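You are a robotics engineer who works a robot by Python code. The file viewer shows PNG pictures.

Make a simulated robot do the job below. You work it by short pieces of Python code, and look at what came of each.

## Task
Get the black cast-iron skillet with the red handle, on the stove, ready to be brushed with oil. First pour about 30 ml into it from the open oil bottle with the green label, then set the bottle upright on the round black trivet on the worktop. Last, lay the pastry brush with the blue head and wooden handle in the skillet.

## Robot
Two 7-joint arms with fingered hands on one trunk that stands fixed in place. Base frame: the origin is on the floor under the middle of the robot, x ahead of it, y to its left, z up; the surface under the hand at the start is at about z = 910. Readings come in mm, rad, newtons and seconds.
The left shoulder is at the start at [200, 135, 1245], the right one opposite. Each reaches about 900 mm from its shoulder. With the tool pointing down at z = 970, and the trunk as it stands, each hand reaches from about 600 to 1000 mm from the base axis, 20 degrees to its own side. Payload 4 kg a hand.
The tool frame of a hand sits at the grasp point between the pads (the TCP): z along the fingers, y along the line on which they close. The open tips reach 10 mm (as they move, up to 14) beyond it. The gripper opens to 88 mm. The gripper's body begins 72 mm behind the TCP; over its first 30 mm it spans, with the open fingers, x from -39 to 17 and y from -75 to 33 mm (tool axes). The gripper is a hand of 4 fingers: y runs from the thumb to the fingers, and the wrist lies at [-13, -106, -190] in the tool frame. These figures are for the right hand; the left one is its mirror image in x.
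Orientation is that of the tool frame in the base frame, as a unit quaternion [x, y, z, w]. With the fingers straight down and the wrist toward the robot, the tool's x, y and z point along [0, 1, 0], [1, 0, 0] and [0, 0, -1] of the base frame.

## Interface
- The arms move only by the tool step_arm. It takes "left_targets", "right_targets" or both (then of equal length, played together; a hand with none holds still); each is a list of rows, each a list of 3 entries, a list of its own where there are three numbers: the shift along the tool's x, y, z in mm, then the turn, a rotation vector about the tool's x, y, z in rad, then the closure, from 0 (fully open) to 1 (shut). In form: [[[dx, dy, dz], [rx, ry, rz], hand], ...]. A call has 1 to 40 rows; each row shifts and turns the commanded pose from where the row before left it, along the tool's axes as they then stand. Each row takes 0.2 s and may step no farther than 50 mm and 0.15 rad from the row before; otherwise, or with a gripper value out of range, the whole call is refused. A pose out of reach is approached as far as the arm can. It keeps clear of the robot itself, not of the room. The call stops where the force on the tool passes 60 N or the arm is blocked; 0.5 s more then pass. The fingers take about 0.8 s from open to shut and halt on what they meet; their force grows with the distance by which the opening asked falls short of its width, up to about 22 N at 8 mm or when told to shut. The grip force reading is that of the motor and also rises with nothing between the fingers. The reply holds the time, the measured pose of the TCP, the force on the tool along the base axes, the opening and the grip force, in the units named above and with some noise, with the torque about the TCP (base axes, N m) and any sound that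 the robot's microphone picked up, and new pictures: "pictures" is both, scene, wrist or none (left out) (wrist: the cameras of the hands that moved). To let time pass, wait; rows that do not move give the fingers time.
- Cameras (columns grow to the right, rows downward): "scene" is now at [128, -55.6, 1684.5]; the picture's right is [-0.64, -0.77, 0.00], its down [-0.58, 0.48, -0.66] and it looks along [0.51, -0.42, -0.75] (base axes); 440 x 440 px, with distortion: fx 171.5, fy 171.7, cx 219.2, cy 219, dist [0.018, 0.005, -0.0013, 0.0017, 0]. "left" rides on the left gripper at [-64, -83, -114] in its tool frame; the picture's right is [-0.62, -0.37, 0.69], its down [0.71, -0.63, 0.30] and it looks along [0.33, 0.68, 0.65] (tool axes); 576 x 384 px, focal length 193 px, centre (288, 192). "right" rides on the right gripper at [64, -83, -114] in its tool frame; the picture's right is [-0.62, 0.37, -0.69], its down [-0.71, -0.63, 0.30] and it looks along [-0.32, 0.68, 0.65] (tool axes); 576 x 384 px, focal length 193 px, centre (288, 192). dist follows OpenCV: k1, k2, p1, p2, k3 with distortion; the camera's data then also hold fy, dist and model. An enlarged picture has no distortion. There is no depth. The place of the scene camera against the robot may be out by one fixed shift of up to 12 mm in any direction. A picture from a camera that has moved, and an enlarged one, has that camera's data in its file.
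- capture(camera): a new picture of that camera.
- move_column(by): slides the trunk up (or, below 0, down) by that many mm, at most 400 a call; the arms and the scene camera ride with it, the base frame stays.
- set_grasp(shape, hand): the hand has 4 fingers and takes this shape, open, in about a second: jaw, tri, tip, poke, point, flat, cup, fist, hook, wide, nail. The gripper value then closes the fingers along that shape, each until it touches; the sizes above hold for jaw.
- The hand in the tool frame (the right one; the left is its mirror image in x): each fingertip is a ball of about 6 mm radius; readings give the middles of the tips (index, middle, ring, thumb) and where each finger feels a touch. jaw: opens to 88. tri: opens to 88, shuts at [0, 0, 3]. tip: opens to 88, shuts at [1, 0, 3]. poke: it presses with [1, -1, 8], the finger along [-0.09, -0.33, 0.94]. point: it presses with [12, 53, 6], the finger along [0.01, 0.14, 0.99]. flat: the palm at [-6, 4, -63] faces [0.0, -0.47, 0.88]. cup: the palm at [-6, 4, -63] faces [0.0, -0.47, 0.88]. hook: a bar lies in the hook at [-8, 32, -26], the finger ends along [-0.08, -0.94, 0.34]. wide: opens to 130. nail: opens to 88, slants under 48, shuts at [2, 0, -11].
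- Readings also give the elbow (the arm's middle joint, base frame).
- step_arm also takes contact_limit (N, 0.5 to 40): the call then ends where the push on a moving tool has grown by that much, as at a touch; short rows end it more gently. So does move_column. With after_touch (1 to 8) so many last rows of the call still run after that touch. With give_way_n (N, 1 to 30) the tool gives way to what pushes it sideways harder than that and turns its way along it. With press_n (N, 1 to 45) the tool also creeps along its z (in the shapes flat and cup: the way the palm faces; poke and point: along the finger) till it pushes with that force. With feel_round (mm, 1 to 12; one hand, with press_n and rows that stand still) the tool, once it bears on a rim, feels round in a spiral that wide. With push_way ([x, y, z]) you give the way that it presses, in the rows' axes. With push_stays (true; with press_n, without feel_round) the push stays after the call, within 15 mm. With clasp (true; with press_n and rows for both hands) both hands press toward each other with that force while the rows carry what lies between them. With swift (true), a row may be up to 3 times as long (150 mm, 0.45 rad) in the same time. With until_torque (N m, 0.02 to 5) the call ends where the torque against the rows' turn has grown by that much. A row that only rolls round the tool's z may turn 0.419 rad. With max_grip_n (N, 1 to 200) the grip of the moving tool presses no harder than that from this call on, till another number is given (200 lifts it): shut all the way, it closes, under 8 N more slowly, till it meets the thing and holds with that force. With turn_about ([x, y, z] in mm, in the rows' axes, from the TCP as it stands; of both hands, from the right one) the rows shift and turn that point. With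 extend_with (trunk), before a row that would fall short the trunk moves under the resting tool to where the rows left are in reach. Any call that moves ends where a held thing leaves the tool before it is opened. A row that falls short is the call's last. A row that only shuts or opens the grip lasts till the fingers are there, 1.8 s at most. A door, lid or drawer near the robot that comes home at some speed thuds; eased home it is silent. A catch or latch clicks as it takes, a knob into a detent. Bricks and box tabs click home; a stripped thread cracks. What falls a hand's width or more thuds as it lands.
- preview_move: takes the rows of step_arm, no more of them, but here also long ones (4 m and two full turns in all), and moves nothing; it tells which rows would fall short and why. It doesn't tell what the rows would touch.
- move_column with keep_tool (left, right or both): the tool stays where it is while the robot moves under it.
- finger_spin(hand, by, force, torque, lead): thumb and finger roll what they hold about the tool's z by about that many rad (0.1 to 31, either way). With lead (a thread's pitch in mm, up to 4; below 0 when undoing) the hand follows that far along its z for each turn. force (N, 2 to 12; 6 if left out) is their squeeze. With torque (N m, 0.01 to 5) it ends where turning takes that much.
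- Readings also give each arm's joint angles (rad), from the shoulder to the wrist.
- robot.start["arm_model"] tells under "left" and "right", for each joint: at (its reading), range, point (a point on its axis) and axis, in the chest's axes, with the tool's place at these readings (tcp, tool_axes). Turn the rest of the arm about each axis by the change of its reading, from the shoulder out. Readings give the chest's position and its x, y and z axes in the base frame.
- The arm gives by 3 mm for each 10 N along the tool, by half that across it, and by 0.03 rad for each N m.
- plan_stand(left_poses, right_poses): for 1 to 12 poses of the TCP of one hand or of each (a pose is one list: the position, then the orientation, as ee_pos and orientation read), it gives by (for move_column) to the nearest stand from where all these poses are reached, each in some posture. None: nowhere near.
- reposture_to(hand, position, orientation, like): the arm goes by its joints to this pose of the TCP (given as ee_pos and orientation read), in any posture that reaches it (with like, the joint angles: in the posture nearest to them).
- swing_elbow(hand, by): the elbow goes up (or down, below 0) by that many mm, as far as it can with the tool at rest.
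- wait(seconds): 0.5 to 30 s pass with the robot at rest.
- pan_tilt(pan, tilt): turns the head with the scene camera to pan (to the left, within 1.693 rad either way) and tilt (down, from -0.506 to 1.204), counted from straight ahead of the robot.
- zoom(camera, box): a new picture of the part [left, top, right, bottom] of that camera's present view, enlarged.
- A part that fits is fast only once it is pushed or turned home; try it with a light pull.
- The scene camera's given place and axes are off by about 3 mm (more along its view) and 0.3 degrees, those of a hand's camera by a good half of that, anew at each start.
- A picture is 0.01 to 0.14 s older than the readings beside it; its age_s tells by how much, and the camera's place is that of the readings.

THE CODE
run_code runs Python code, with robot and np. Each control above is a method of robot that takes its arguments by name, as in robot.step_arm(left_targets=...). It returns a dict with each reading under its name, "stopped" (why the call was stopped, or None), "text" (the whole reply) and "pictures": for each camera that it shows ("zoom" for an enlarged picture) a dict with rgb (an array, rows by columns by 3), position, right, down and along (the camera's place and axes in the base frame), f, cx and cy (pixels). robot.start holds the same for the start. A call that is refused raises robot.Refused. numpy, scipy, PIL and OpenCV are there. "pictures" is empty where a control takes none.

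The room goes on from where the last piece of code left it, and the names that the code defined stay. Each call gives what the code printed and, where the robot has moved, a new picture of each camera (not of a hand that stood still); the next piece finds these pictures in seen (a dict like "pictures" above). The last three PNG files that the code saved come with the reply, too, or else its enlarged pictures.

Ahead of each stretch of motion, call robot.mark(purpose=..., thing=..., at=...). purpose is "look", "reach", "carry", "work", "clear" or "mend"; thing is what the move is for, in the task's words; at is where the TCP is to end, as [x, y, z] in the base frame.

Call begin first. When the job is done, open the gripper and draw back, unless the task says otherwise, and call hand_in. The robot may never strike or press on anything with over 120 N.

Request:
begin()

```text
The code runs in /workdir/runs/start0.
clock: 0.0
left_ee_pos: [580.6, -81.4, 1273.0]
left_orientation: [0.707, 0.707, -0.001, -0.001]
left_ft_force: [-0.7, 0.4, -0.1]
left_wrist_torque: [0.02, -0.06, 0.01]
left_grip_width: 87.6
left_grasp_force: 0.1
left_shape: jaw
left_fingertips: [[-5.6, 49.1, 1.7], [9.3, 49.8, 2.9], [23.4, 49.4, 0.0], [-0.8, -49.9, 0.7]]
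left_joint angles: [-0.555, 0.04, 0.089, 2.093, -0.717, 0.588, 1.168]
left_elbow: [238.9, 104.2, 1602.9]
right_ee_pos: [209.3, -533.5, 1264.4]
right_orientation: [0.707, 0.707, 0.001, 0.001]
right_ft_force: [0.1, 0.8, -1.0]
right_wrist_torque: [0.02, -0.01, -0.01]
right_grip_width: 87.6
right_grasp_force: 0.0
right_shape: jaw
right_fingertips: [[5.3, 48.6, 2.1], [-9.0, 50.3, 2.2], [-23.4, 49.2, 0.0], [0.4, -50.9, 1.3]]
right_joint angles: [1.733, 0.258, -0.086, 1.841, 0.674, 1.297, -2.091]
right_elbow: [177.0, -262.1, 1585.6]
trunk travel left (down, up): [-700.0, 70.0]
chest position: [200.6, -0.4, 1244.7]
chest axes: [[1.0, 0.0002, -0.0009], [-0.0002, 1.0, 0.0004], [0.0009, -0.0004, 1.0]]
head pan, tilt: [-0.689, 0.85]
at 0 s; pictures: scene, right, left
```

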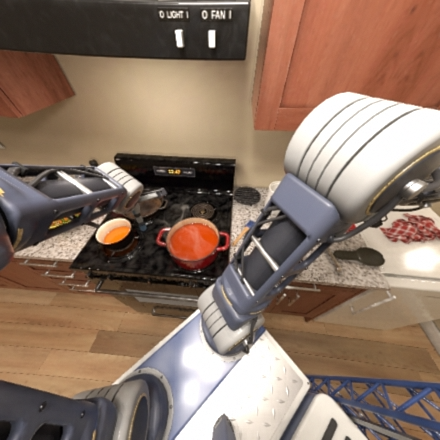

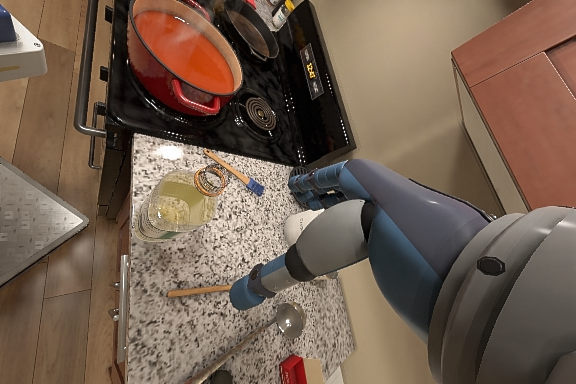

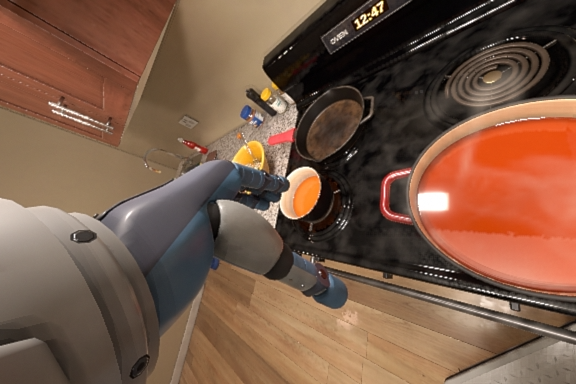

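```python
import numpy as np
from PIL import Image
print(robot.start.keys())
for k,v in robot.start['pictures'].items():
    print(k,{a:(b if a!='rgb' else b.shape) for a,b in v.items()})
print(robot.start['arm_model'])
print(robot.start['text'])
S0=robot.start['pictures']
z1=robot.zoom(camera='scene',box=[70,140,240,310])
z2=robot.zoom(camera='right',box=[120,120,340,280])
z3=robot.zoom(camera='left',box=[230,60,410,240])
for z in (z1,z2,z3):
    print({a:(b if a!='rgb' else b.shape) for a,b in z['pictures']['zoom'].items()})
```

```text
dict_keys(['stopped', 'text', 'clock', 'left_ee_pos', 'left_orientation', 'left_ft_force', 'left_wrist_torque', 'left_grip_width', 'left_grasp_force', 'left_shape', 'left_fingertips', 'left_joint angles', 'left_elbow', 'right_ee_pos', 'right_orientation', 'right_ft_force', 'right_wrist_torque', 'right_grip_width', 'right_grasp_force', 'right_shape', 'right_fingertips', 'right_joint angles', 'right_elbow', 'trunk travel left (down, up)', 'chest position', 'chest axes', 'head pan, tilt', 'pictures', 'arm_model'])
scene {'position': array([ 128. ,  -55.6, 1684.5]), 'right': array([-6.363e-01, -7.714e-01,  2.000e-04]), 'down': array([-0.5799,  0.4781, -0.6597]), 'along': array([ 0.5088, -0.4199, -0.7515]), 'f': 171.5, 'cx': 219.2, 'cy': 219.0, 'fy': 171.7, 'dist': array([ 0.018 ,  0.005 , -0.0013,  0.0017,  0.    ]), 'model': 'radial', 'age_s': 0.044, 'rgb': (440, 440, 3)}
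right {'position': array([ 125.8, -469.5, 1379. ]), 'right': array([ 0.3682, -0.6211,  0.6919]), 'down': array([-0.6308, -0.7135, -0.3049]), 'along': array([ 0.683 , -0.3242, -0.6545]), 'f': 192.8, 'cx': 288.0, 'cy': 192.0, 'age_s': 0.05, 'rgb': (384, 576, 3)}
left {'position': array([ 497.9, -145.9, 1388. ]), 'right': array([-0.3675, -0.6196, -0.6937]), 'down': array([-0.6312,  0.7138, -0.3033]), 'along': array([ 0.6831,  0.3264, -0.6533]), 'f': 192.8, 'cx': 288.0, 'cy': 192.0, 'age_s': 0.037, 'rgb': (384, 576, 3)}
{'left': {'at': [-0.55554, 0.04084, 0.08936, 2.09265, -0.7175, 0.588, 1.1671], 'range': [[-2.16421, 2.16421], [-1.46608, 2.05949], [-2.56563, 2.56563], [0.03491, 2.56563], [-2.86234, 2.86234], [-2.00713, 2.00713], [-3.00197, 3.00197]], 'point': [[-1.0, 135.5, -149.6], [-1.1, 135.6, 0.4], [2.5, 133.3, 108.4], [40.6, 105.7, 359.0], [125.5, 41.8, 335.9], [272.2, -69.1, 220.2], [314.4, -69.1, 164.3]], 'axis': [[-0.0009, 0.0004, 1.0], [0.5273, 0.8496, 0.0001], [-0.0338, 0.0211, -0.9992], [0.6011, 0.7992, -0.0035], [-0.6753, 0.5102, 0.5325], [0.7339, 0.3932, 0.554], [-0.6026, 0.0002, 0.7981]], 'slides': [False, False, False, False, False, False, False], 'tcp': [378.3, -81.8, 30.5], 'tool_axes': [[-0.0002, 1.0, -0.0004], [1.0, 0.0002, 0.0009], [0.0009, -0.0004, -1.0]]}, 'right': {'at': [1.73294, 0.25779, -0.08482, 1.84132, 0.67422, 1.29765, -2.09038], 'range': [[-2.16421, 2.16421], [-1.46608, 2.05949], [-2.56563, 2.56563], [0.03491, 2.56563], [-2.86234, 2.86234], [-2.00713, 2.00713], [-3.00197, 3.00197]], 'point': [[-1.0, -134.5, -149.5], [-1.1, -134.4, 0.5], [-5.7, -161.6, 105.1], [-25.2, -259.7, 339.6], [-51.4, -363.4, 320.2], [-99.0, -545.1, 210.8], [-56.8, -545.1, 155.0]], 'axis': [[0.0009, -0.0004, -1.0], [0.9869, -0.1615, 0.001], [-0.0421, -0.2512, 0.967], [0.9701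, -0.2417, -0.0206], [-0.219, -0.836, -0.5031], [0.6927, -0.4963, 0.5233], [0.6026, -0.0004, -0.798]], 'slides': [False, False, False, False, False, False, False], 'tcp': [7.1, -532.6, 21.1], 'tool_axes': [[0.0001, 1.0, -0.0004], [1.0, -0.0001, 0.001], [0.001, -0.0004, -1.0]]}}
clock: 0.0
left_ee_pos: [580.6, -81.4, 1273.0]
left_orientation: [0.707, 0.707, -0.001, -0.001]
left_ft_force: [-0.7, 0.4, -0.1]
left_wrist_torque: [0.02, -0.06, 0.01]
left_grip_width: 87.6
left_grasp_force: 0.1
left_shape: jaw
left_fingertips: [[-5.6, 49.1, 1.7], [9.3, 49.8, 2.9], [23.4, 49.4, 0.0], [-0.8, -49.9, 0.7]]
left_joint angles: [-0.555, 0.04, 0.089, 2.093, -0.717, 0.588, 1.168]
left_elbow: [238.9, 104.2, 1602.9]
right_ee_pos: [209.3, -533.5, 1264.4]
right_orientation: [0.707, 0.707, 0.001, 0.001]
right_ft_force: [0.1, 0.8, -1.0]
right_wrist_torque: [0.02, -0.01, -0.01]
right_grip_width: 87.6
right_grasp_force: 0.0
right_shape: jaw
right_fingertips: [[5.3, 48.6, 2.1], [-9.0, 50.3, 2.2], [-23.4, 49.2, 0.0], [0.4, -50.9, 1.3]]
right_joint angles: [1.733, 0.258, -0.086, 1.841, 0.674, 1.297, -2.091]
right_elbow: [177.0, -262.1, 1585.6]
trunk travel left (down, up): [-700.0, 70.0]
chest position: [200.6, -0.4, 1244.7]
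chest axes: [[1.0, 0.0002, -0.0009], [-0.0002, 1.0, 0.0004], [0.0009, -0.0004, 1.0]]
head pan, tilt: [-0.689, 0.85]
{'position': array([ 128. ,  -55.6, 1684.5]), 'right': array([-6.363e-01, -7.714e-01,  2.000e-04]), 'down': array([-0.5799,  0.4781, -0.6597]), 'along': array([ 0.5088, -0.4199, -0.7515]), 'f': 446.5, 'cx': 384.9, 'cy': 204.1, 'age_s': 0.044, 'rgb': (440, 440, 3)}
{'position': array([ 125.8, -469.5, 1379. ]), 'right': array([ 0.3682, -0.6211,  0.6919]), 'down': array([-0.6308, -0.7135, -0.3049]), 'along': array([ 0.683 , -0.3242, -0.6545]), 'f': 462.8, 'cx': 427.2, 'cy': 172.8, 'age_s': 0.05, 'rgb': (384, 576, 3)}
{'position': array([ 497.9, -145.9, 1388. ]), 'right': array([-0.3675, -0.6196, -0.6937]), 'down': array([-0.6312,  0.7138, -0.3033]), 'along': array([ 0.6831,  0.3264, -0.6533]), 'f': 411.4, 'cx': 219.7, 'cy': 281.6, 'age_s': 0.037, 'rgb': (384, 576, 3)}
at 0 s; pictures: 002_zoom.png, 003_zoom.png, 004_zoom.png
```

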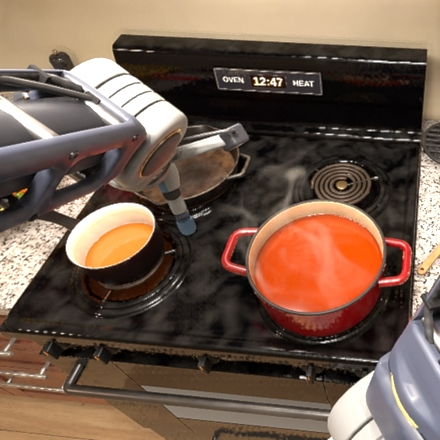

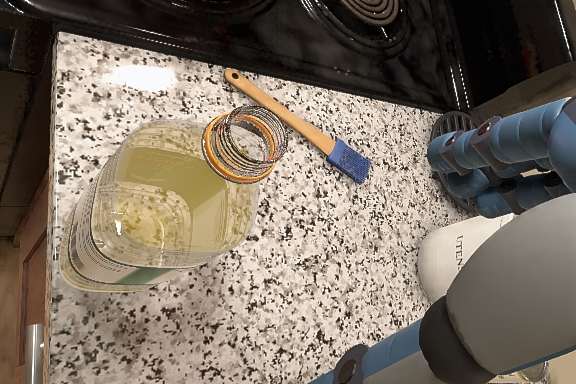

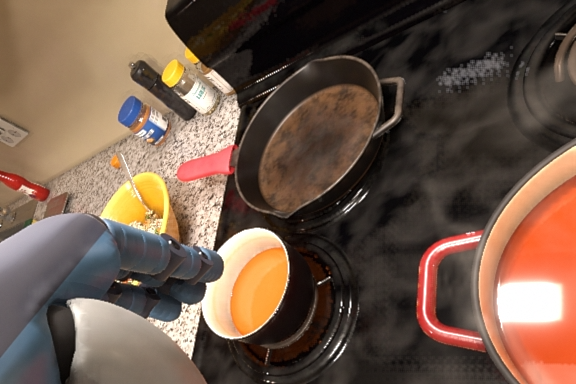

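```python
import cv2
from scipy.spatial.transform import Rotation as Rot
def ray(p,u,v):
    fy=p.get('fy',p['f'])
    if 'dist' in p and p['dist'] is not None:
        K=np.array([[p['f'],0,p['cx']],[0,fy,p['cy']],[0,0,1.]])
        x,y=cv2.undistortPoints(np.array([[[u,v]]],float),K,np.array(p['dist'],float))[0,0]
    else:
        x=(u-p['cx'])/p['f']; y=(v-p['cy'])/fy
    d=np.array(p['along'])+x*np.array(p['right'])+y*np.array(p['down'])
    return np.array(p['position'],float),d/np.linalg.norm(d)
def onz(p,u,v,z):
    o,d=ray(p,u,v); return o+d*(z-o[2])/d[2]
def proj(p,X):
    X=np.atleast_2d(np.array(X,float))-np.array(p['position'])
    c=np.stack([X@p['right'],X@p['down'],X@p['along']],1)
    fy=p.get('fy',p['f'])
    if 'dist' in p and p['dist'] is not None:
        K=np.array([[p['f'],0,p['cx']],[0,fy,p['cy']],[0,0,1.]])
        return cv2.projectPoints(c,np.zeros(3),np.zeros(3),K,np.array(p['dist'],float))[0][:,0]
    return np.stack([p['cx']+p['f']*c[:,0]/c[:,2],p['cy']+fy*c[:,1]/c[:,2]],1)
def tri(*rays):
    A=np.zeros((3,3));b=np.zeros(3)
    for o,d in rays:
        M=np.eye(3)-np.outer(d,d);A+=M;b+=M@o
    X=np.linalg.solve(A,b)
    return X,[float(np.linalg.norm(np.cross(X-o,d))) for o,d in rays]
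def Z(cam,box):
    return robot.zoom(camera=cam,box=box)['pictures']['zoom']
def save(p,name,s=2):
    im=Image.fromarray(p['rgb']); im=im.resize((im.width*s,im.height*s),Image.LANCZOS); im.save(name)
Zs1=z1['pictures']['zoom'];Zr1=z2['pictures']['zoom'];Zl1=z3['pictures']['zoom']
Zs2=Z('scene',[215,170,305,260]); save(Zs2,'a.png')
Zr2=Z('right',[125,150,275,250]); save(Zr2,'b.png')
Zs3=Z('scene',[230,150,440,360]); save(Zs3,'c.png')
```

```text
at 0 s; pictures: a.png, b.png, c.png
```

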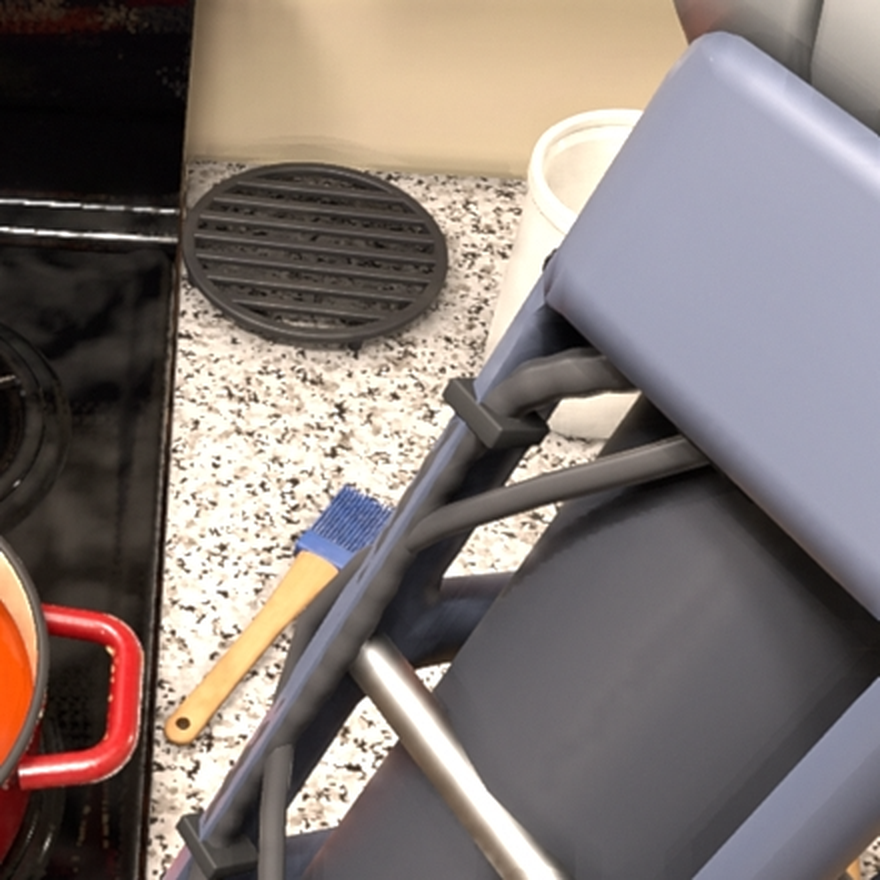

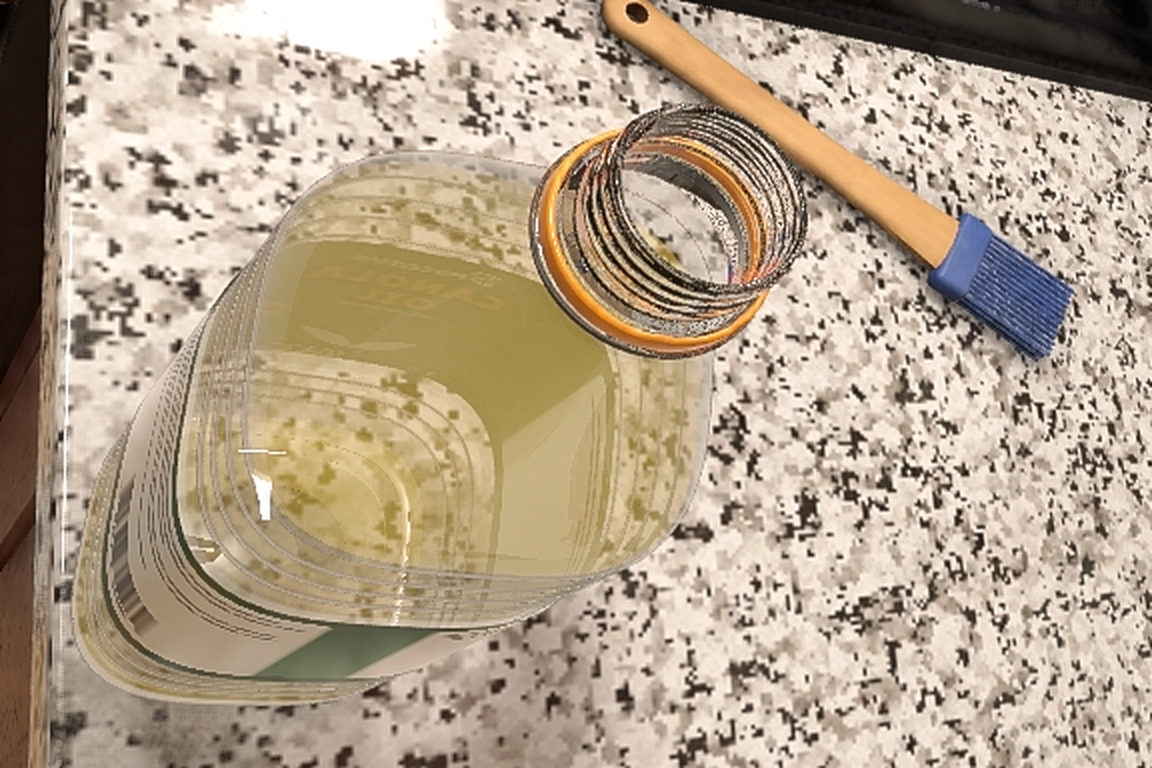

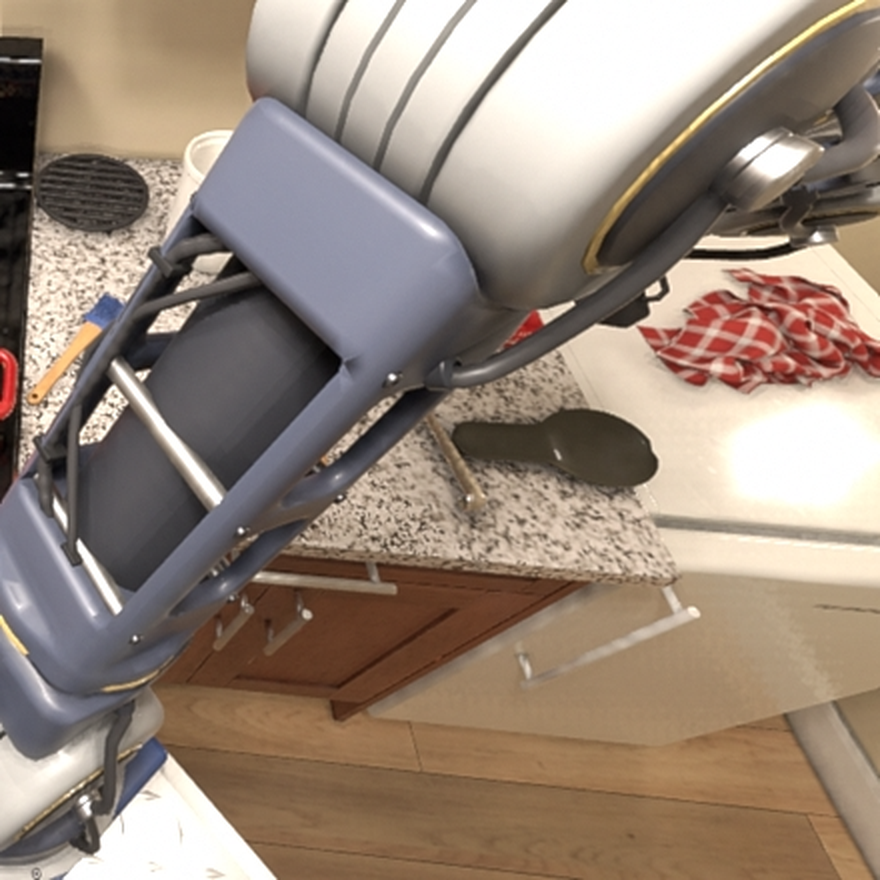

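```python
np.set_printoptions(precision=1,suppress=True)
def r2(p,u,v,s=2): return ray(p,u/s,v/s)
# brush hole
print('hole',tri(r2(Zs2,183,723),r2(Zr2,638,12)))
print('collar left',tri(r2(Zs2,298,545),r2(Zr2,965,215)))
print('bristle corner',tri(r2(Zs2,346,486),r2(Zr2,1074,291)))
for n,(u,v) in dict(hole=(638,12),collarL=(965,215),collarR=(935,285),b1=(1074,291),b2=(1043,360)).items(): print(n,onz(Zr2,u/2,v/2,918))
for n,(u,v) in dict(l=(181,245),r=(447,262),t=(315,162),b=(315,343)).items(): print('trivet',n,onz(Zs2,u/2,v/2,925))
print('counter edge',[onz(Zr1,u,v,910) for u,v in [(57,33),(52,200),(48,380),(440,108)]])
print('stove edge s',[onz(Zs2,u/2,v/2,910) for u,v in [(186,162),(150,860)]], 'wall',[onz(Zs2,u/2,v/2,910) for u,v in [(190,160),(520,178)]])
for z in (1100,1130,1150,1170,1190): print(z,'mouth',onz(Zr2,712/2,197/2,z), np.linalg.norm(onz(Zr2,617/2,180/2,z)-onz(Zr2,808/2,210/2,z)))
print('base',[onz(Zr2,u/2,v/2,915) for u,v in [(75,610),(110,680),(200,703),(300,700),(90,510)]])
for z in (950,970,990):
  print('skillet',z,[onz(Zl1,u,v,z) for u,v in [(236,175),(287,217),(383,110),(340,56),(315,60),(180,172)]])
Zl2=Z('left',[260,70,390,175]); save(Zl2,'a.png')
Zs4=Z('scene',[90,160,190,260]); save(Zs4,'b.png')
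Zr3=Z('right',[180,0,330,100]); save(Zr3,'c.png')
```

```text
hole (array([ 460.9, -426.2,  931.2]), [2.7839459974171135, 2.7839459974170437])
collar left (array([ 504.8, -556.6,  935. ]), [1.688008631995776, 1.6880086319956602])
bristle corner (array([ 517.9, -609.8,  936.8]), [2.127682060298123, 2.127682060297983])
hole [ 474. -426.  918.]
collarL [ 521.3 -561.   918. ]
collarR [ 485.6 -570.   918. ]
b1 [ 537.1 -617.3  918. ]
b2 [ 499.1 -624.   918. ]
trivet l [ 746.1 -688.5  925. ]
trivet r [ 618.6 -815.7  925. ]
trivet t [ 751.5 -824.4  925. ]
trivet b [ 620.2 -690.2  925. ]
counter edge [array([ 369.2, -306.4,  910. ]), array([ 257.9, -417.3,  910. ]), array([ 160., -516.,  910.]), array([ 744.2, -660.6,  910. ])]
stove edge s [array([ 824. , -766.4,  910. ]), array([ 417.3, -365.6,  910. ])] wall [array([ 823.9, -770.3,  910. ]), array([ 655.9, -941.2,  910. ])]
1100 mouth [ 316.6 -481.3 1100. ] 42.6239003205812
1130 mouth [ 296.1 -480.  1130. ] 38.040685232346625
1150 mouth [ 282.4 -479.2 1150. ] 34.985208506856964
1170 mouth [ 268.7 -478.4 1170. ] 31.929731781367263
1190 mouth [ 255.  -477.5 1190. ] 28.874255055877562
base [array([ 224.2, -458.2,  915. ]), array([ 216.6, -476. ,  915. ]), array([ 224.2, -494.7,  915. ]), array([ 238.4, -511.6,  915. ]), array([ 243.8, -442.2,  915. ])]
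skillet 950 [array([1103.1,  -60.9,  950. ]), array([937.7, -77.1, 950. ]), array([ 935. , -264.5,  950. ]), array([1083.2, -302.2,  950. ]), array([1129.3, -281.6,  950. ]), array([1266.1,   23.9,  950. ])]
skillet 970 [array([1075.5,  -64.8,  970. ]), array([917.6, -80.2, 970. ]), array([ 915. , -259.1,  970. ]), array([1056.4, -295.1,  970. ]), array([1100.5, -275.4,  970. ]), array([1231.1,   16.2,  970. ])]
skillet 990 [array([1047.8,  -68.6,  990. ]), array([897.5, -83.4, 990. ]), array([ 895.1, -253.7,  990. ]), array([1029.7, -288. ,  990. ]), array([1071.7, -269.2,  990. ]), array([1196. ,    8.4,  990. ])]
at 0 s; pictures: a.png, b.png, c.png
```

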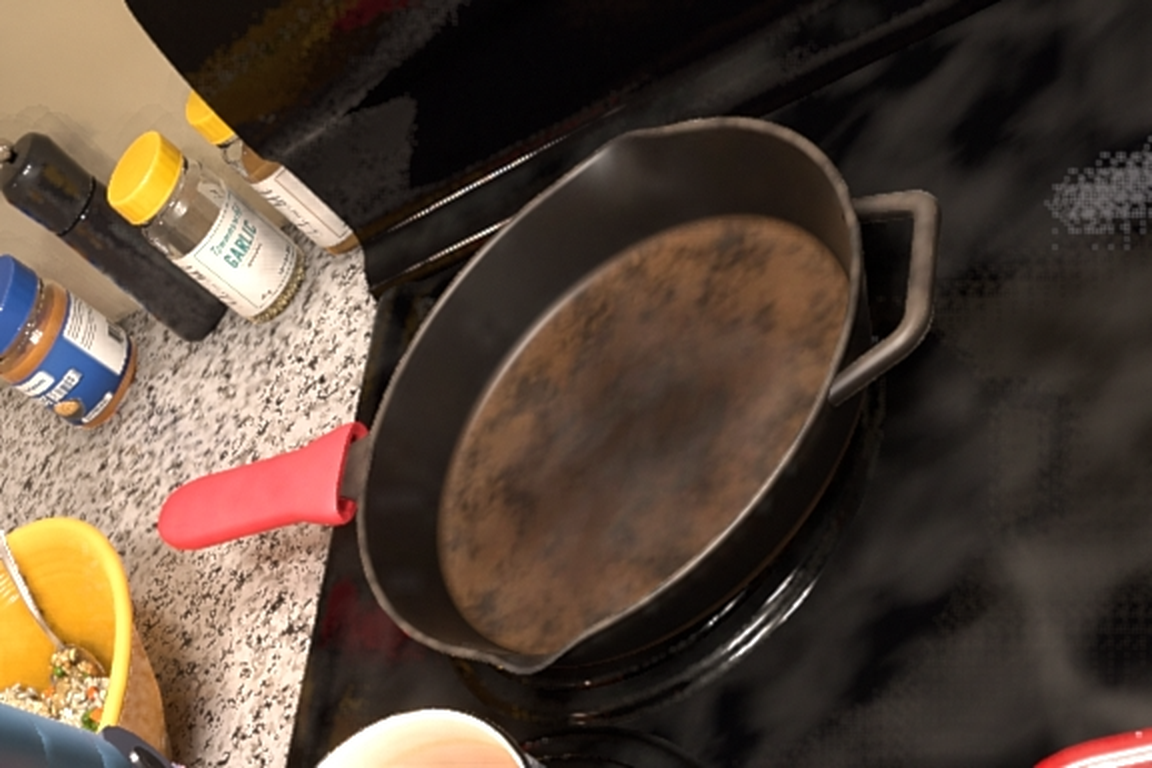

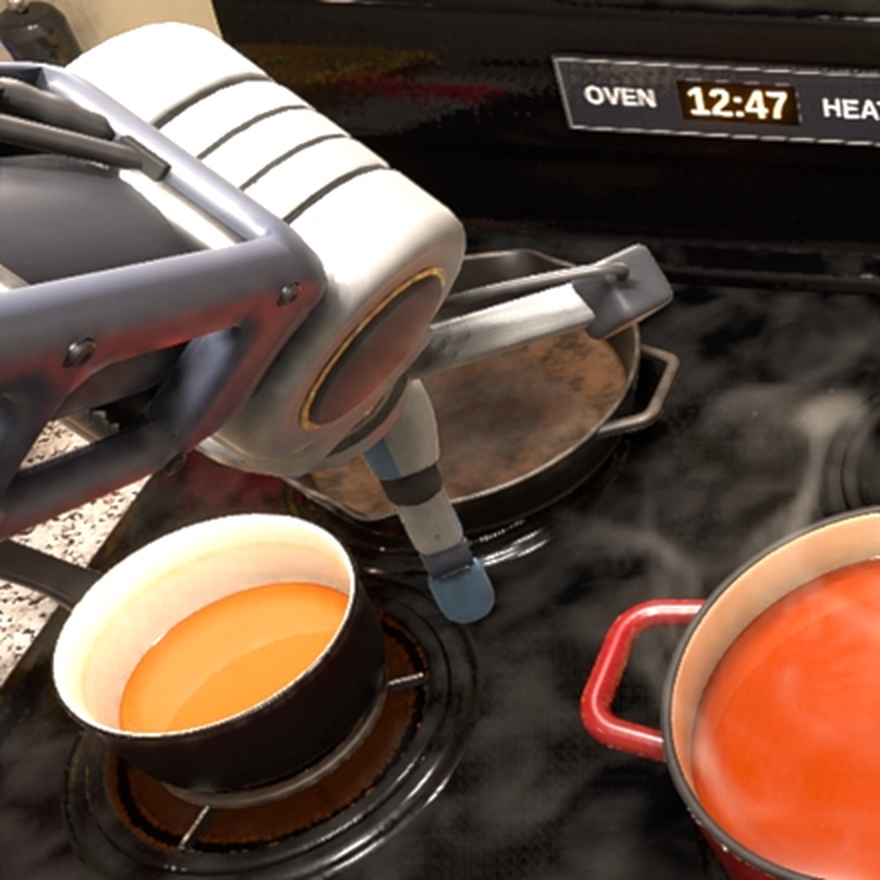

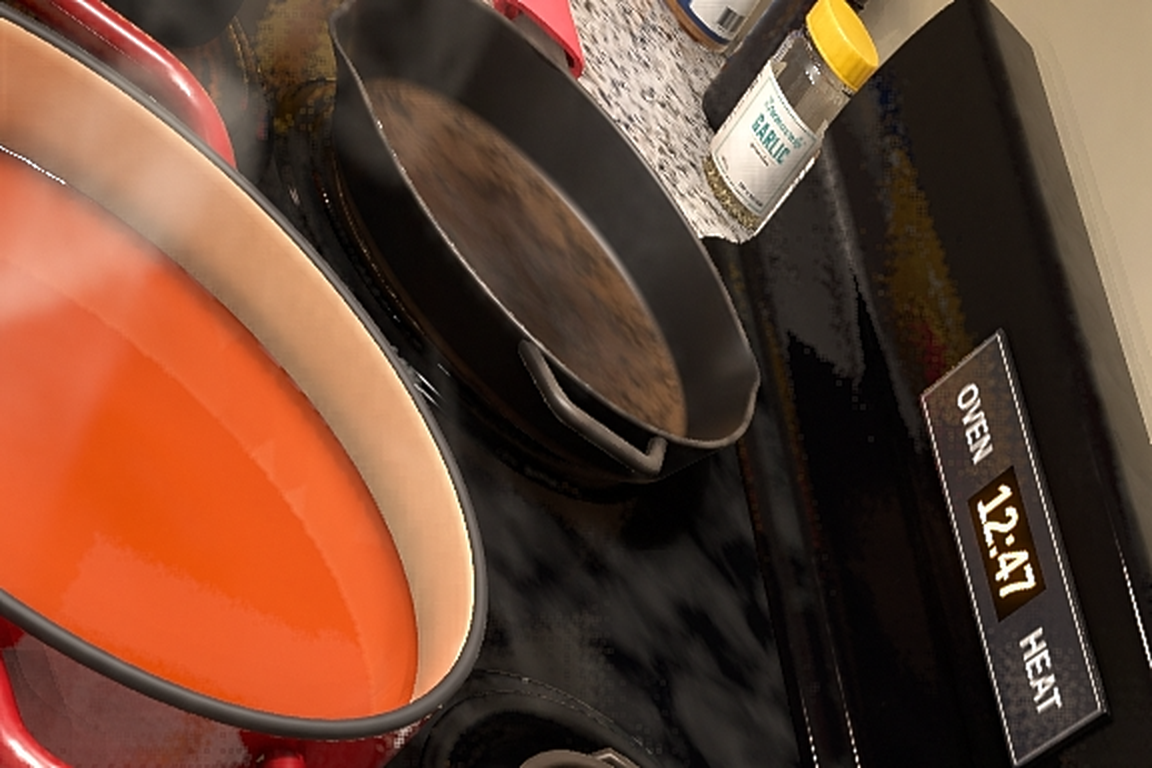

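```python
print('near spout',tri(r2(Zl2,530,670),r2(Zs4,368,519),r2(Zr3,333,18)))
print('far spout',tri(r2(Zl2,625,137),r2(Zs4,525,250),r2(Zr3,757,380)))
print('helper root',tri(r2(Zl2,835,395),r2(Zs4,603,430),r2(Zr3,527,348)))
print('helper corner',tri(r2(Zl2,928,200),r2(Zs4,672,360),r2(Zr3,655,465)))
print('panel BL',tri(r2(Zs4,570,129),r2(Zr3,923,398)))
print('panel TL',tri(r2(Zs4,553,57),r2(Zr3,1001,329)))
from scipy.optimize import least_squares
def fitcircle(obs,x0):
    def res(x):
        out=[]
        for p,pts,s in obs:
            for u,v in pts:
                X=onz(p,u/s,v/s,x[2]); out.append(np.hypot(X[0]-x[0],X[1]-x[1])-x[3])
        return out
    r=least_squares(res,x0); return r.x,np.std(r.fun)
print('skillet rim',fitcircle([(Zl2,[(362,520),(385,400),(450,290),(530,205),(720,119),(820,160),(856,260),(820,410),(720,545),(400,622)],2),(Zr3,[(400,165),(480,290),(700,443),(720,280),(640,150),(540,50)],2),(Zs4,[(460,500),(560,460),(635,380)],2)],[1000,-180,980,130]))
print('skillet floor',fitcircle([(Zl2,[(442,520),(470,420),(540,320),(640,245),(740,214),(820,240),(470,620)],2),(Zr3,[(385,78),(470,115),(560,190),(640,290),(682,390)],2)],[1000,-180,940,110]))
print('pot rim',fitcircle([(Zs1,[(247,260),(270,216),(320,201),(370,220),(387,260),(360,300),(310,316),(262,296)],1),(Zr3,[(0,600),(180,692),(340,728),(460,670),(480,590),(430,420),(300,240),(120,80)],2)],[600,-330,1050,130]))
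print('saucepan rim',fitcircle([(Zs4,[(54,665),(110,570),(260,514),(355,580),(300,670),(140,735)],2),(Zl1,[(250,228),(289,265),(275,310),(240,338),(203,310)],1)],[800,0,1030,90]))
print('trivet',fitcircle([(Zs2,[(181,245),(447,262),(315,162),(315,343),(220,185),(410,190),(220,312),(410,318)],2)],[680,-750,930,90]))
Zr4=Z('right',[270,150,360,260]); save(Zr4,'a.png')
Zs5=Z('scene',[0,0,440,440]); save(Zs5,'b.png')
save(S0['right'],'c.png')
```

```text
near spout (array([897.6, -83.4, 992.3]), [1.2132075669896691, 3.276234373092372, 3.4531880042407344])
far spout (array([1086., -270.,  984.]), [2.278530613785526, 0.06367715862656151, 2.2278359135431134])
helper root (array([ 881.6, -227.8,  985.2]), [3.0513578065963247, 2.281231865661446, 2.234224492966963])
helper corner (array([ 908.9, -294.9,  988.9]), [2.5264016984912376, 1.5839639057650658, 3.656640802799015])
panel BL (array([1110.5, -336.9, 1048.1]), [2.22772601436882, 2.2277260143688253])
panel TL (array([1113.8, -341.9, 1102.3]), [1.361816289581304, 1.3618162895809134])
skillet rim (array([ 984.9, -175. ,  994.1,  120.5]), np.float64(3.0670339434490295))
skillet floor (array([ 988.1, -176. ,  955.6,  101.4]), np.float64(2.6889647152730687))
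pot rim (array([ 543.9, -247.9, 1057.5,  118.5]), np.float64(2.7637713736401115))
saucepan rim (array([ 867.3,   16.8, 1003.6,   77.9]), np.float64(1.4004453225776516))
trivet (array([ 128. ,  -55.6, 1684.5,    0. ]), np.float64(1.2515478824257179e-05))
at 0 s; pictures: a.png, b.png, c.png
```

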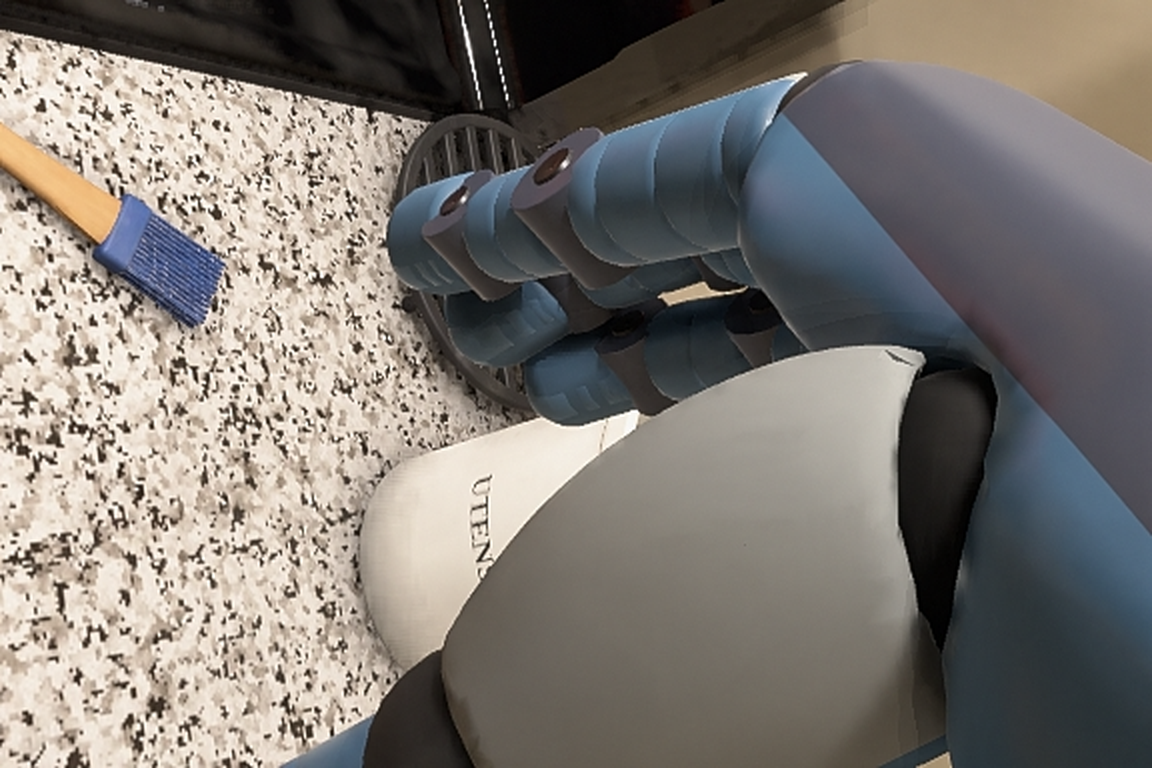

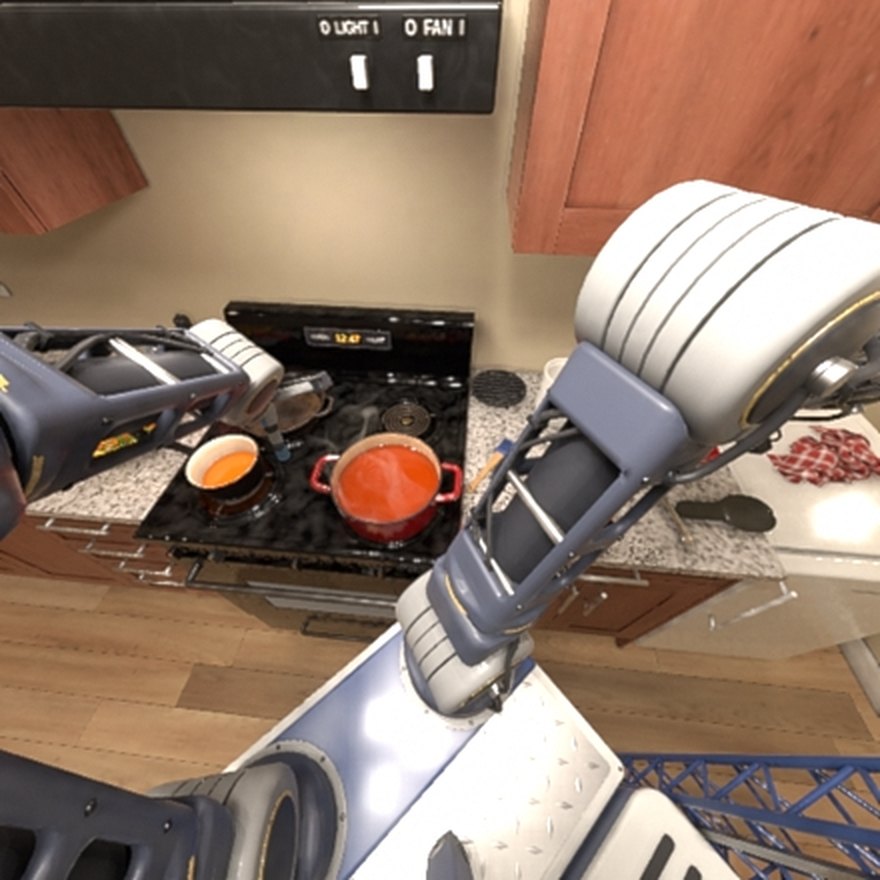

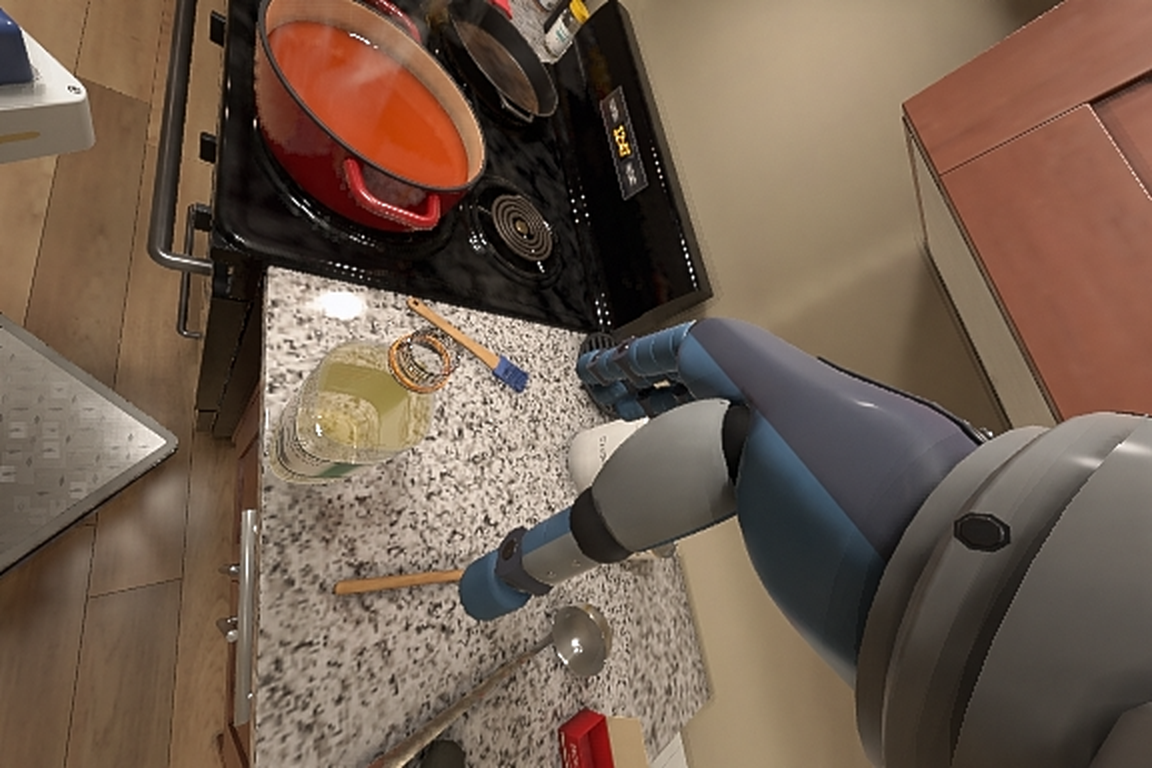

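```python
Za=Z('scene',[180,290,330,440]); save(Za,'a.png')
Zb=Z('right',[0,0,150,100]); save(Zb,'b.png')
# top-down rectified views of right camera at several heights
def topview(p,z,x0,x1,y0,y1,s=3):
    xs=np.arange(x1,x0,-1/s); ys=np.arange(y1,y0,-1/s)
    X,Y=np.meshgrid(xs,ys,indexing='ij')
    uv=proj(p,np.stack([X.ravel(),Y.ravel(),np.full(X.size,z)],1)).reshape(X.shape+(2,)).astype(np.float32)
    im=cv2.remap(p['rgb'],uv[...,0]-.5,uv[...,1]-.5,cv2.INTER_CUBIC)
    return im
def grid(im,x0,x1,y0,y1,s=3,st=20):
    im=im.copy()
    for x in range(int(np.ceil(x0/st))*st,x1,st):
        r=int((x1-x)*s); cv2.line(im,(0,r),(im.shape[1],r),(0,160,255),1); cv2.putText(im,str(x),(0,r),0,.4,(255,0,0),1)
    for y in range(int(np.ceil(y0/st))*st,y1,st):
        c=int((y1-y)*s); cv2.line(im,(c,0),(c,im.shape[0]),(0,160,255),1); cv2.putText(im,str(y),(c,12),0,.4,(255,0,0),1)
    return im
ims=[grid(topview(Zr2,z,190,360,-560,-400),190,360,-560,-400) for z in (920,1080,1160)]
Image.fromarray(np.hstack(ims)).save('c.png')
```

```text
at 0 s; pictures: a.png, b.png, c.png
```

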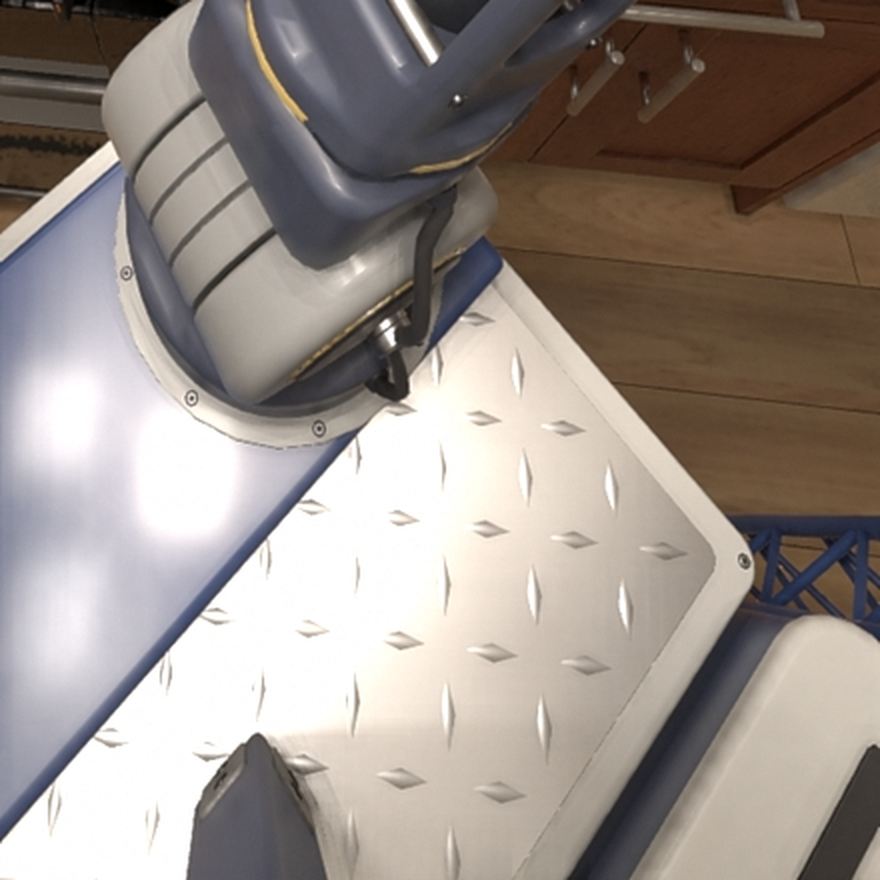

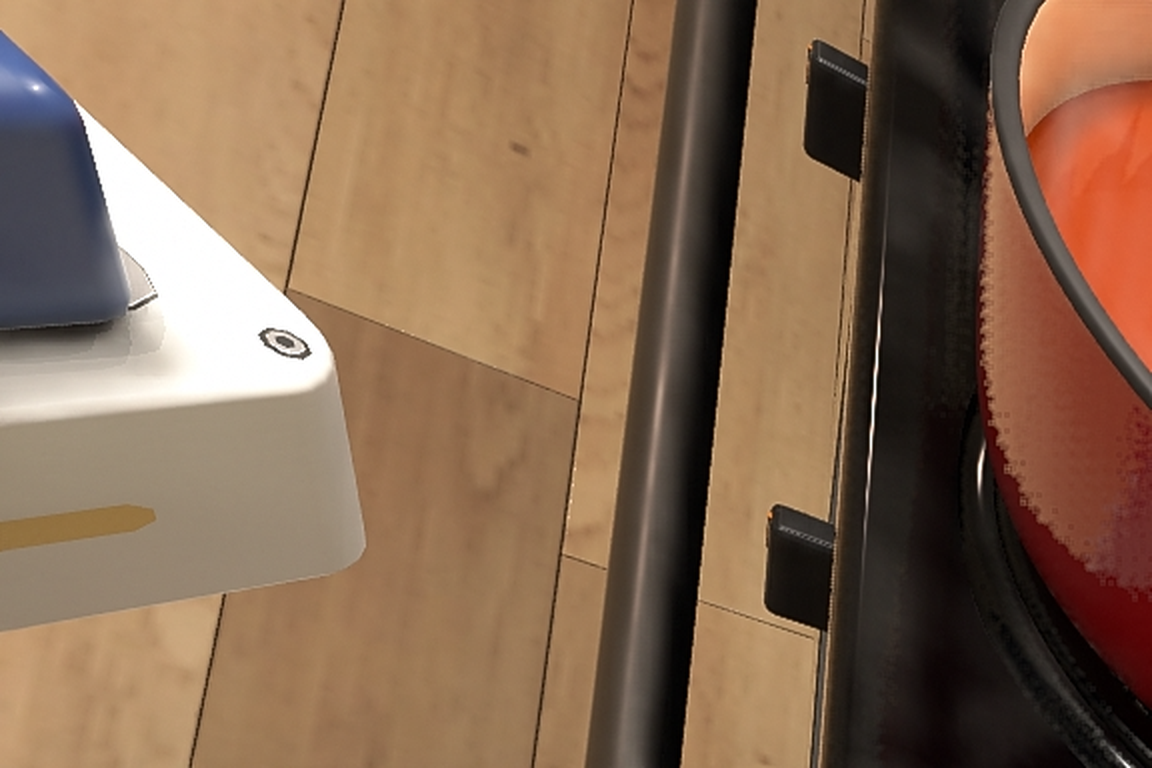

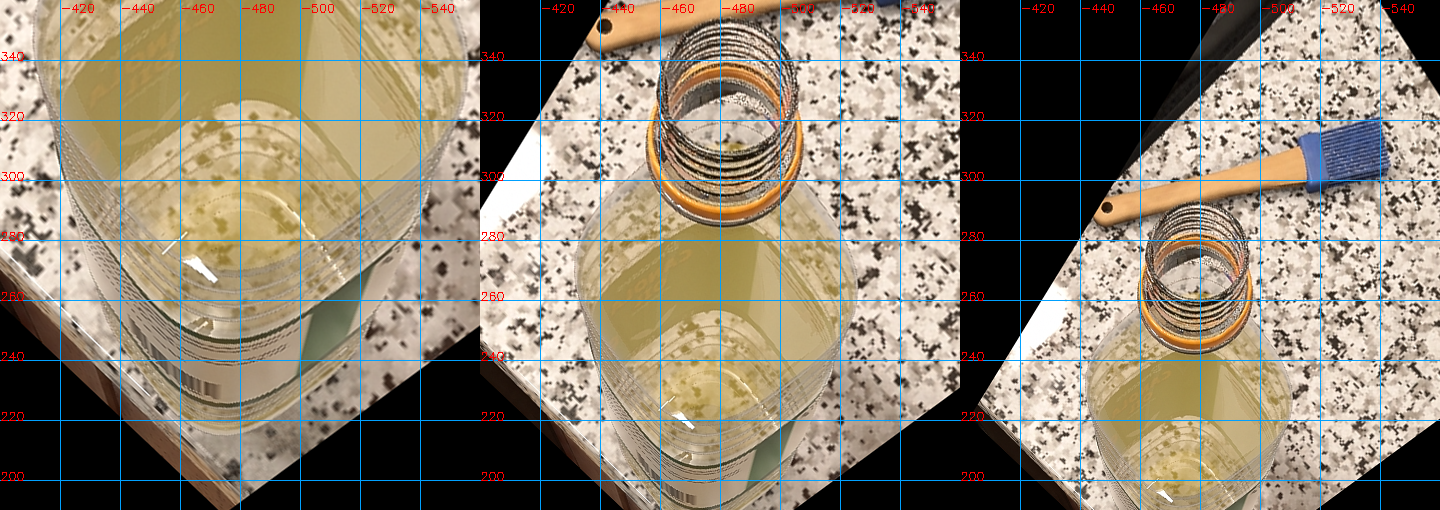

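```python
np.set_printoptions(precision=2,suppress=True)
print('platform',[onz(Zb,165,187,z) for z in (1040,1065,1090)],[onz(Za,376,282,z) for z in (1040,1065,1090)],[onz(Za,250,130,z) for z in (1065,1090)])
AM=robot.start['arm_model']
chest=np.array(robot.start['chest position'])
def fk(side,q,ch=None,pts=False):
    m=AM[side]; ch=chest if ch is None else ch
    R=np.eye(3);t=np.zeros(3);P=[];A=[]
    for i in range(7):
        p=np.array(m['point'][i]);a=np.array(m['axis'][i]);a=a/np.linalg.norm(a)
        P.append(R@p+t+ch);A.append(R@a)
        Ri=Rot.from_rotvec(a*(q[i]-m['at'][i])).as_matrix()
        t=t+R@(p-Ri@p);R=R@Ri
    pos=R@np.array(m['tcp'])+t+ch; Rt=R@np.array(m['tool_axes']).T
    return (pos,Rt,np.array(P),np.array(A)) if pts else (pos,Rt)
def ik(side,pos,R,q0,ch=None,w=2.):
    lo,hi=np.array(AM[side]['range']).T
    def res(q):
        p,Rt=fk(side,q,ch)
        return np.r_[p-pos,300*Rot.from_matrix(Rt@R.T).as_rotvec(),w*(q-q0)]
    r=least_squares(res,np.clip(q0,lo+.031,hi-.031),bounds=(lo+.03,hi-.03))
    return r.x,np.linalg.norm(r.fun[:3]),np.linalg.norm(r.fun[3:6])/300
def Rside(head,pitch=0):
    h=np.radians(head); z=np.array([np.cos(h),np.sin(h),0]);x=np.array([0,0,1.]);y=np.cross(z,x)
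    return np.stack([x,y,z],1)@Rot.from_rotvec([0,np.radians(-pitch),0]).as_matrix()
print(Rside(45,20))
def quat(R): return list(Rot.from_matrix(R).as_quat())
def pose(r,side): return np.array(r[side+'_ee_pos'],float),Rot.from_quat(r[side+'_orientation']).as_matrix()
def path(p0,R0,wps,step=40,ang=0.12):
    out=[];p,R=p0,R0
    for (p1,R1) in wps:
        rv=Rot.from_matrix(R.T@R1).as_rotvec()
        n=max(1,int(np.ceil(max(np.linalg.norm(p1-p)/step,np.linalg.norm(rv)/ang))))
        for k in range(1,n+1): out.append((p+(p1-p)*k/n,R@Rot.from_rotvec(rv*k/n).as_matrix()))
        p,R=p1,R1
    return out
def rows(p0,R0,poses,g):
    out=[];p,R=p0,R0
    for i,(p1,R1) in enumerate(poses):
        gi=g[i] if hasattr(g,'__len__') else g
        out.append([[float(v) for v in R.T@(p1-p)],[float(v) for v in Rot.from_matrix(R.T@R1).as_rotvec()],float(gi)]);p,R=p1,R1
    return out
def sim(side,q,poses,ch=None,every=3):
    for i,(p,R) in enumerate(poses):
        q,e,er=ik(side,p,R,q,ch)
        if i%every==0 or i==len(poses)-1:
            P=fk(side,q,ch,True)[2]
            print(i,p.round(),q,'err',round(e,1),round(er,3),'elb',P[3].round(),'wr',P[5].round())
    return q
pR,RR=pose(robot.start,'right'); pL,RL=pose(robot.start,'left')
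qR=np.array(robot.start['right_joint angles']);qL=np.array(robot.start['left_joint angles'])
B=np.array([262,-477,1030.]); Rg=Rside(45)
pre=B-Rg[:,2]*110
ps=path(pR,RR,[(pre+[0,0,130],Rside(35,35)),(pre,Rg),(B,Rg)])
q=sim('right',qR,ps)
print(robot.preview_move(right_targets=rows(pR,RR,ps,0))['text'])
```

```text
platform [array([ 303.18, -211.38, 1040.  ]), array([ 290.1 , -230.41, 1065.  ]), array([ 277.02, -249.45, 1090.  ])] [array([ -41.36, -227.94, 1040.  ]), array([ -34.79, -221.25, 1065.  ]), array([ -28.22, -214.57, 1090.  ])] [array([ 112.7 , -223.62, 1065.  ]), array([ 113.32, -216.84, 1090.  ])]
[[ 0.24  0.71  0.66]
 [ 0.24 -0.71  0.66]
 [ 0.94  0.   -0.34]]
0 [ 207. -535. 1256.] [ 1.74  0.3  -0.09  1.83  0.71  1.32 -2.03] err 0.0 0.0 elb [ 171. -274. 1578.] wr [  93. -554. 1440.]
3 [ 201. -541. 1230.] [ 1.78  0.42 -0.12  1.81  0.81  1.37 -1.86] err 0.0 0.0 elb [ 157. -310. 1559.] wr [  61. -569. 1394.]
6 [ 195. -546. 1204.] [ 1.83  0.53 -0.15  1.8   0.92  1.41 -1.69] err 0.0 0.0 elb [ 140. -342. 1537.] wr [  31. -575. 1344.]
9 [ 188. -551. 1177.] [ 1.87  0.64 -0.16  1.81  1.03  1.43 -1.53] err 0.0 0.0 elb [ 121. -367. 1512.] wr [   4. -570. 1292.]
12 [ 184. -555. 1138.] [ 1.92  0.81 -0.15  1.77  1.1   1.5  -1.4 ] err 0.0 0.0 elb [  97. -401. 1468.] wr [ -17. -573. 1221.]
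15 [ 184. -555. 1073.] [ 1.96  1.12 -0.09  1.55  1.08  1.7  -1.31] err 0.0 0.0 elb [  67. -449. 1368.] wr [ -27. -601. 1101.]
18 [ 210. -529. 1030.] [ 1.95  1.29 -0.04  1.52  1.07  1.77 -1.3 ] err 0.0 0.0 elb [  65. -465. 1308.] wr [   1. -588. 1017.]
20 [ 262. -477. 1030.] [ 1.91  1.23 -0.02  1.79  1.09  1.64 -1.47] err 0.0 0.0 elb [  83. -467. 1330.] wr [  53. -536. 1017.]
every row is in reach
right fingertips at the last pose, as now bent (base frame): [[296.0, -510.0, 1036.0], [298.0, -510.0, 1022.0], [296.0, -512.0, 1008.0], [226.0, -441.0, 1031.0]]
at 0 s; pictures: scene
```

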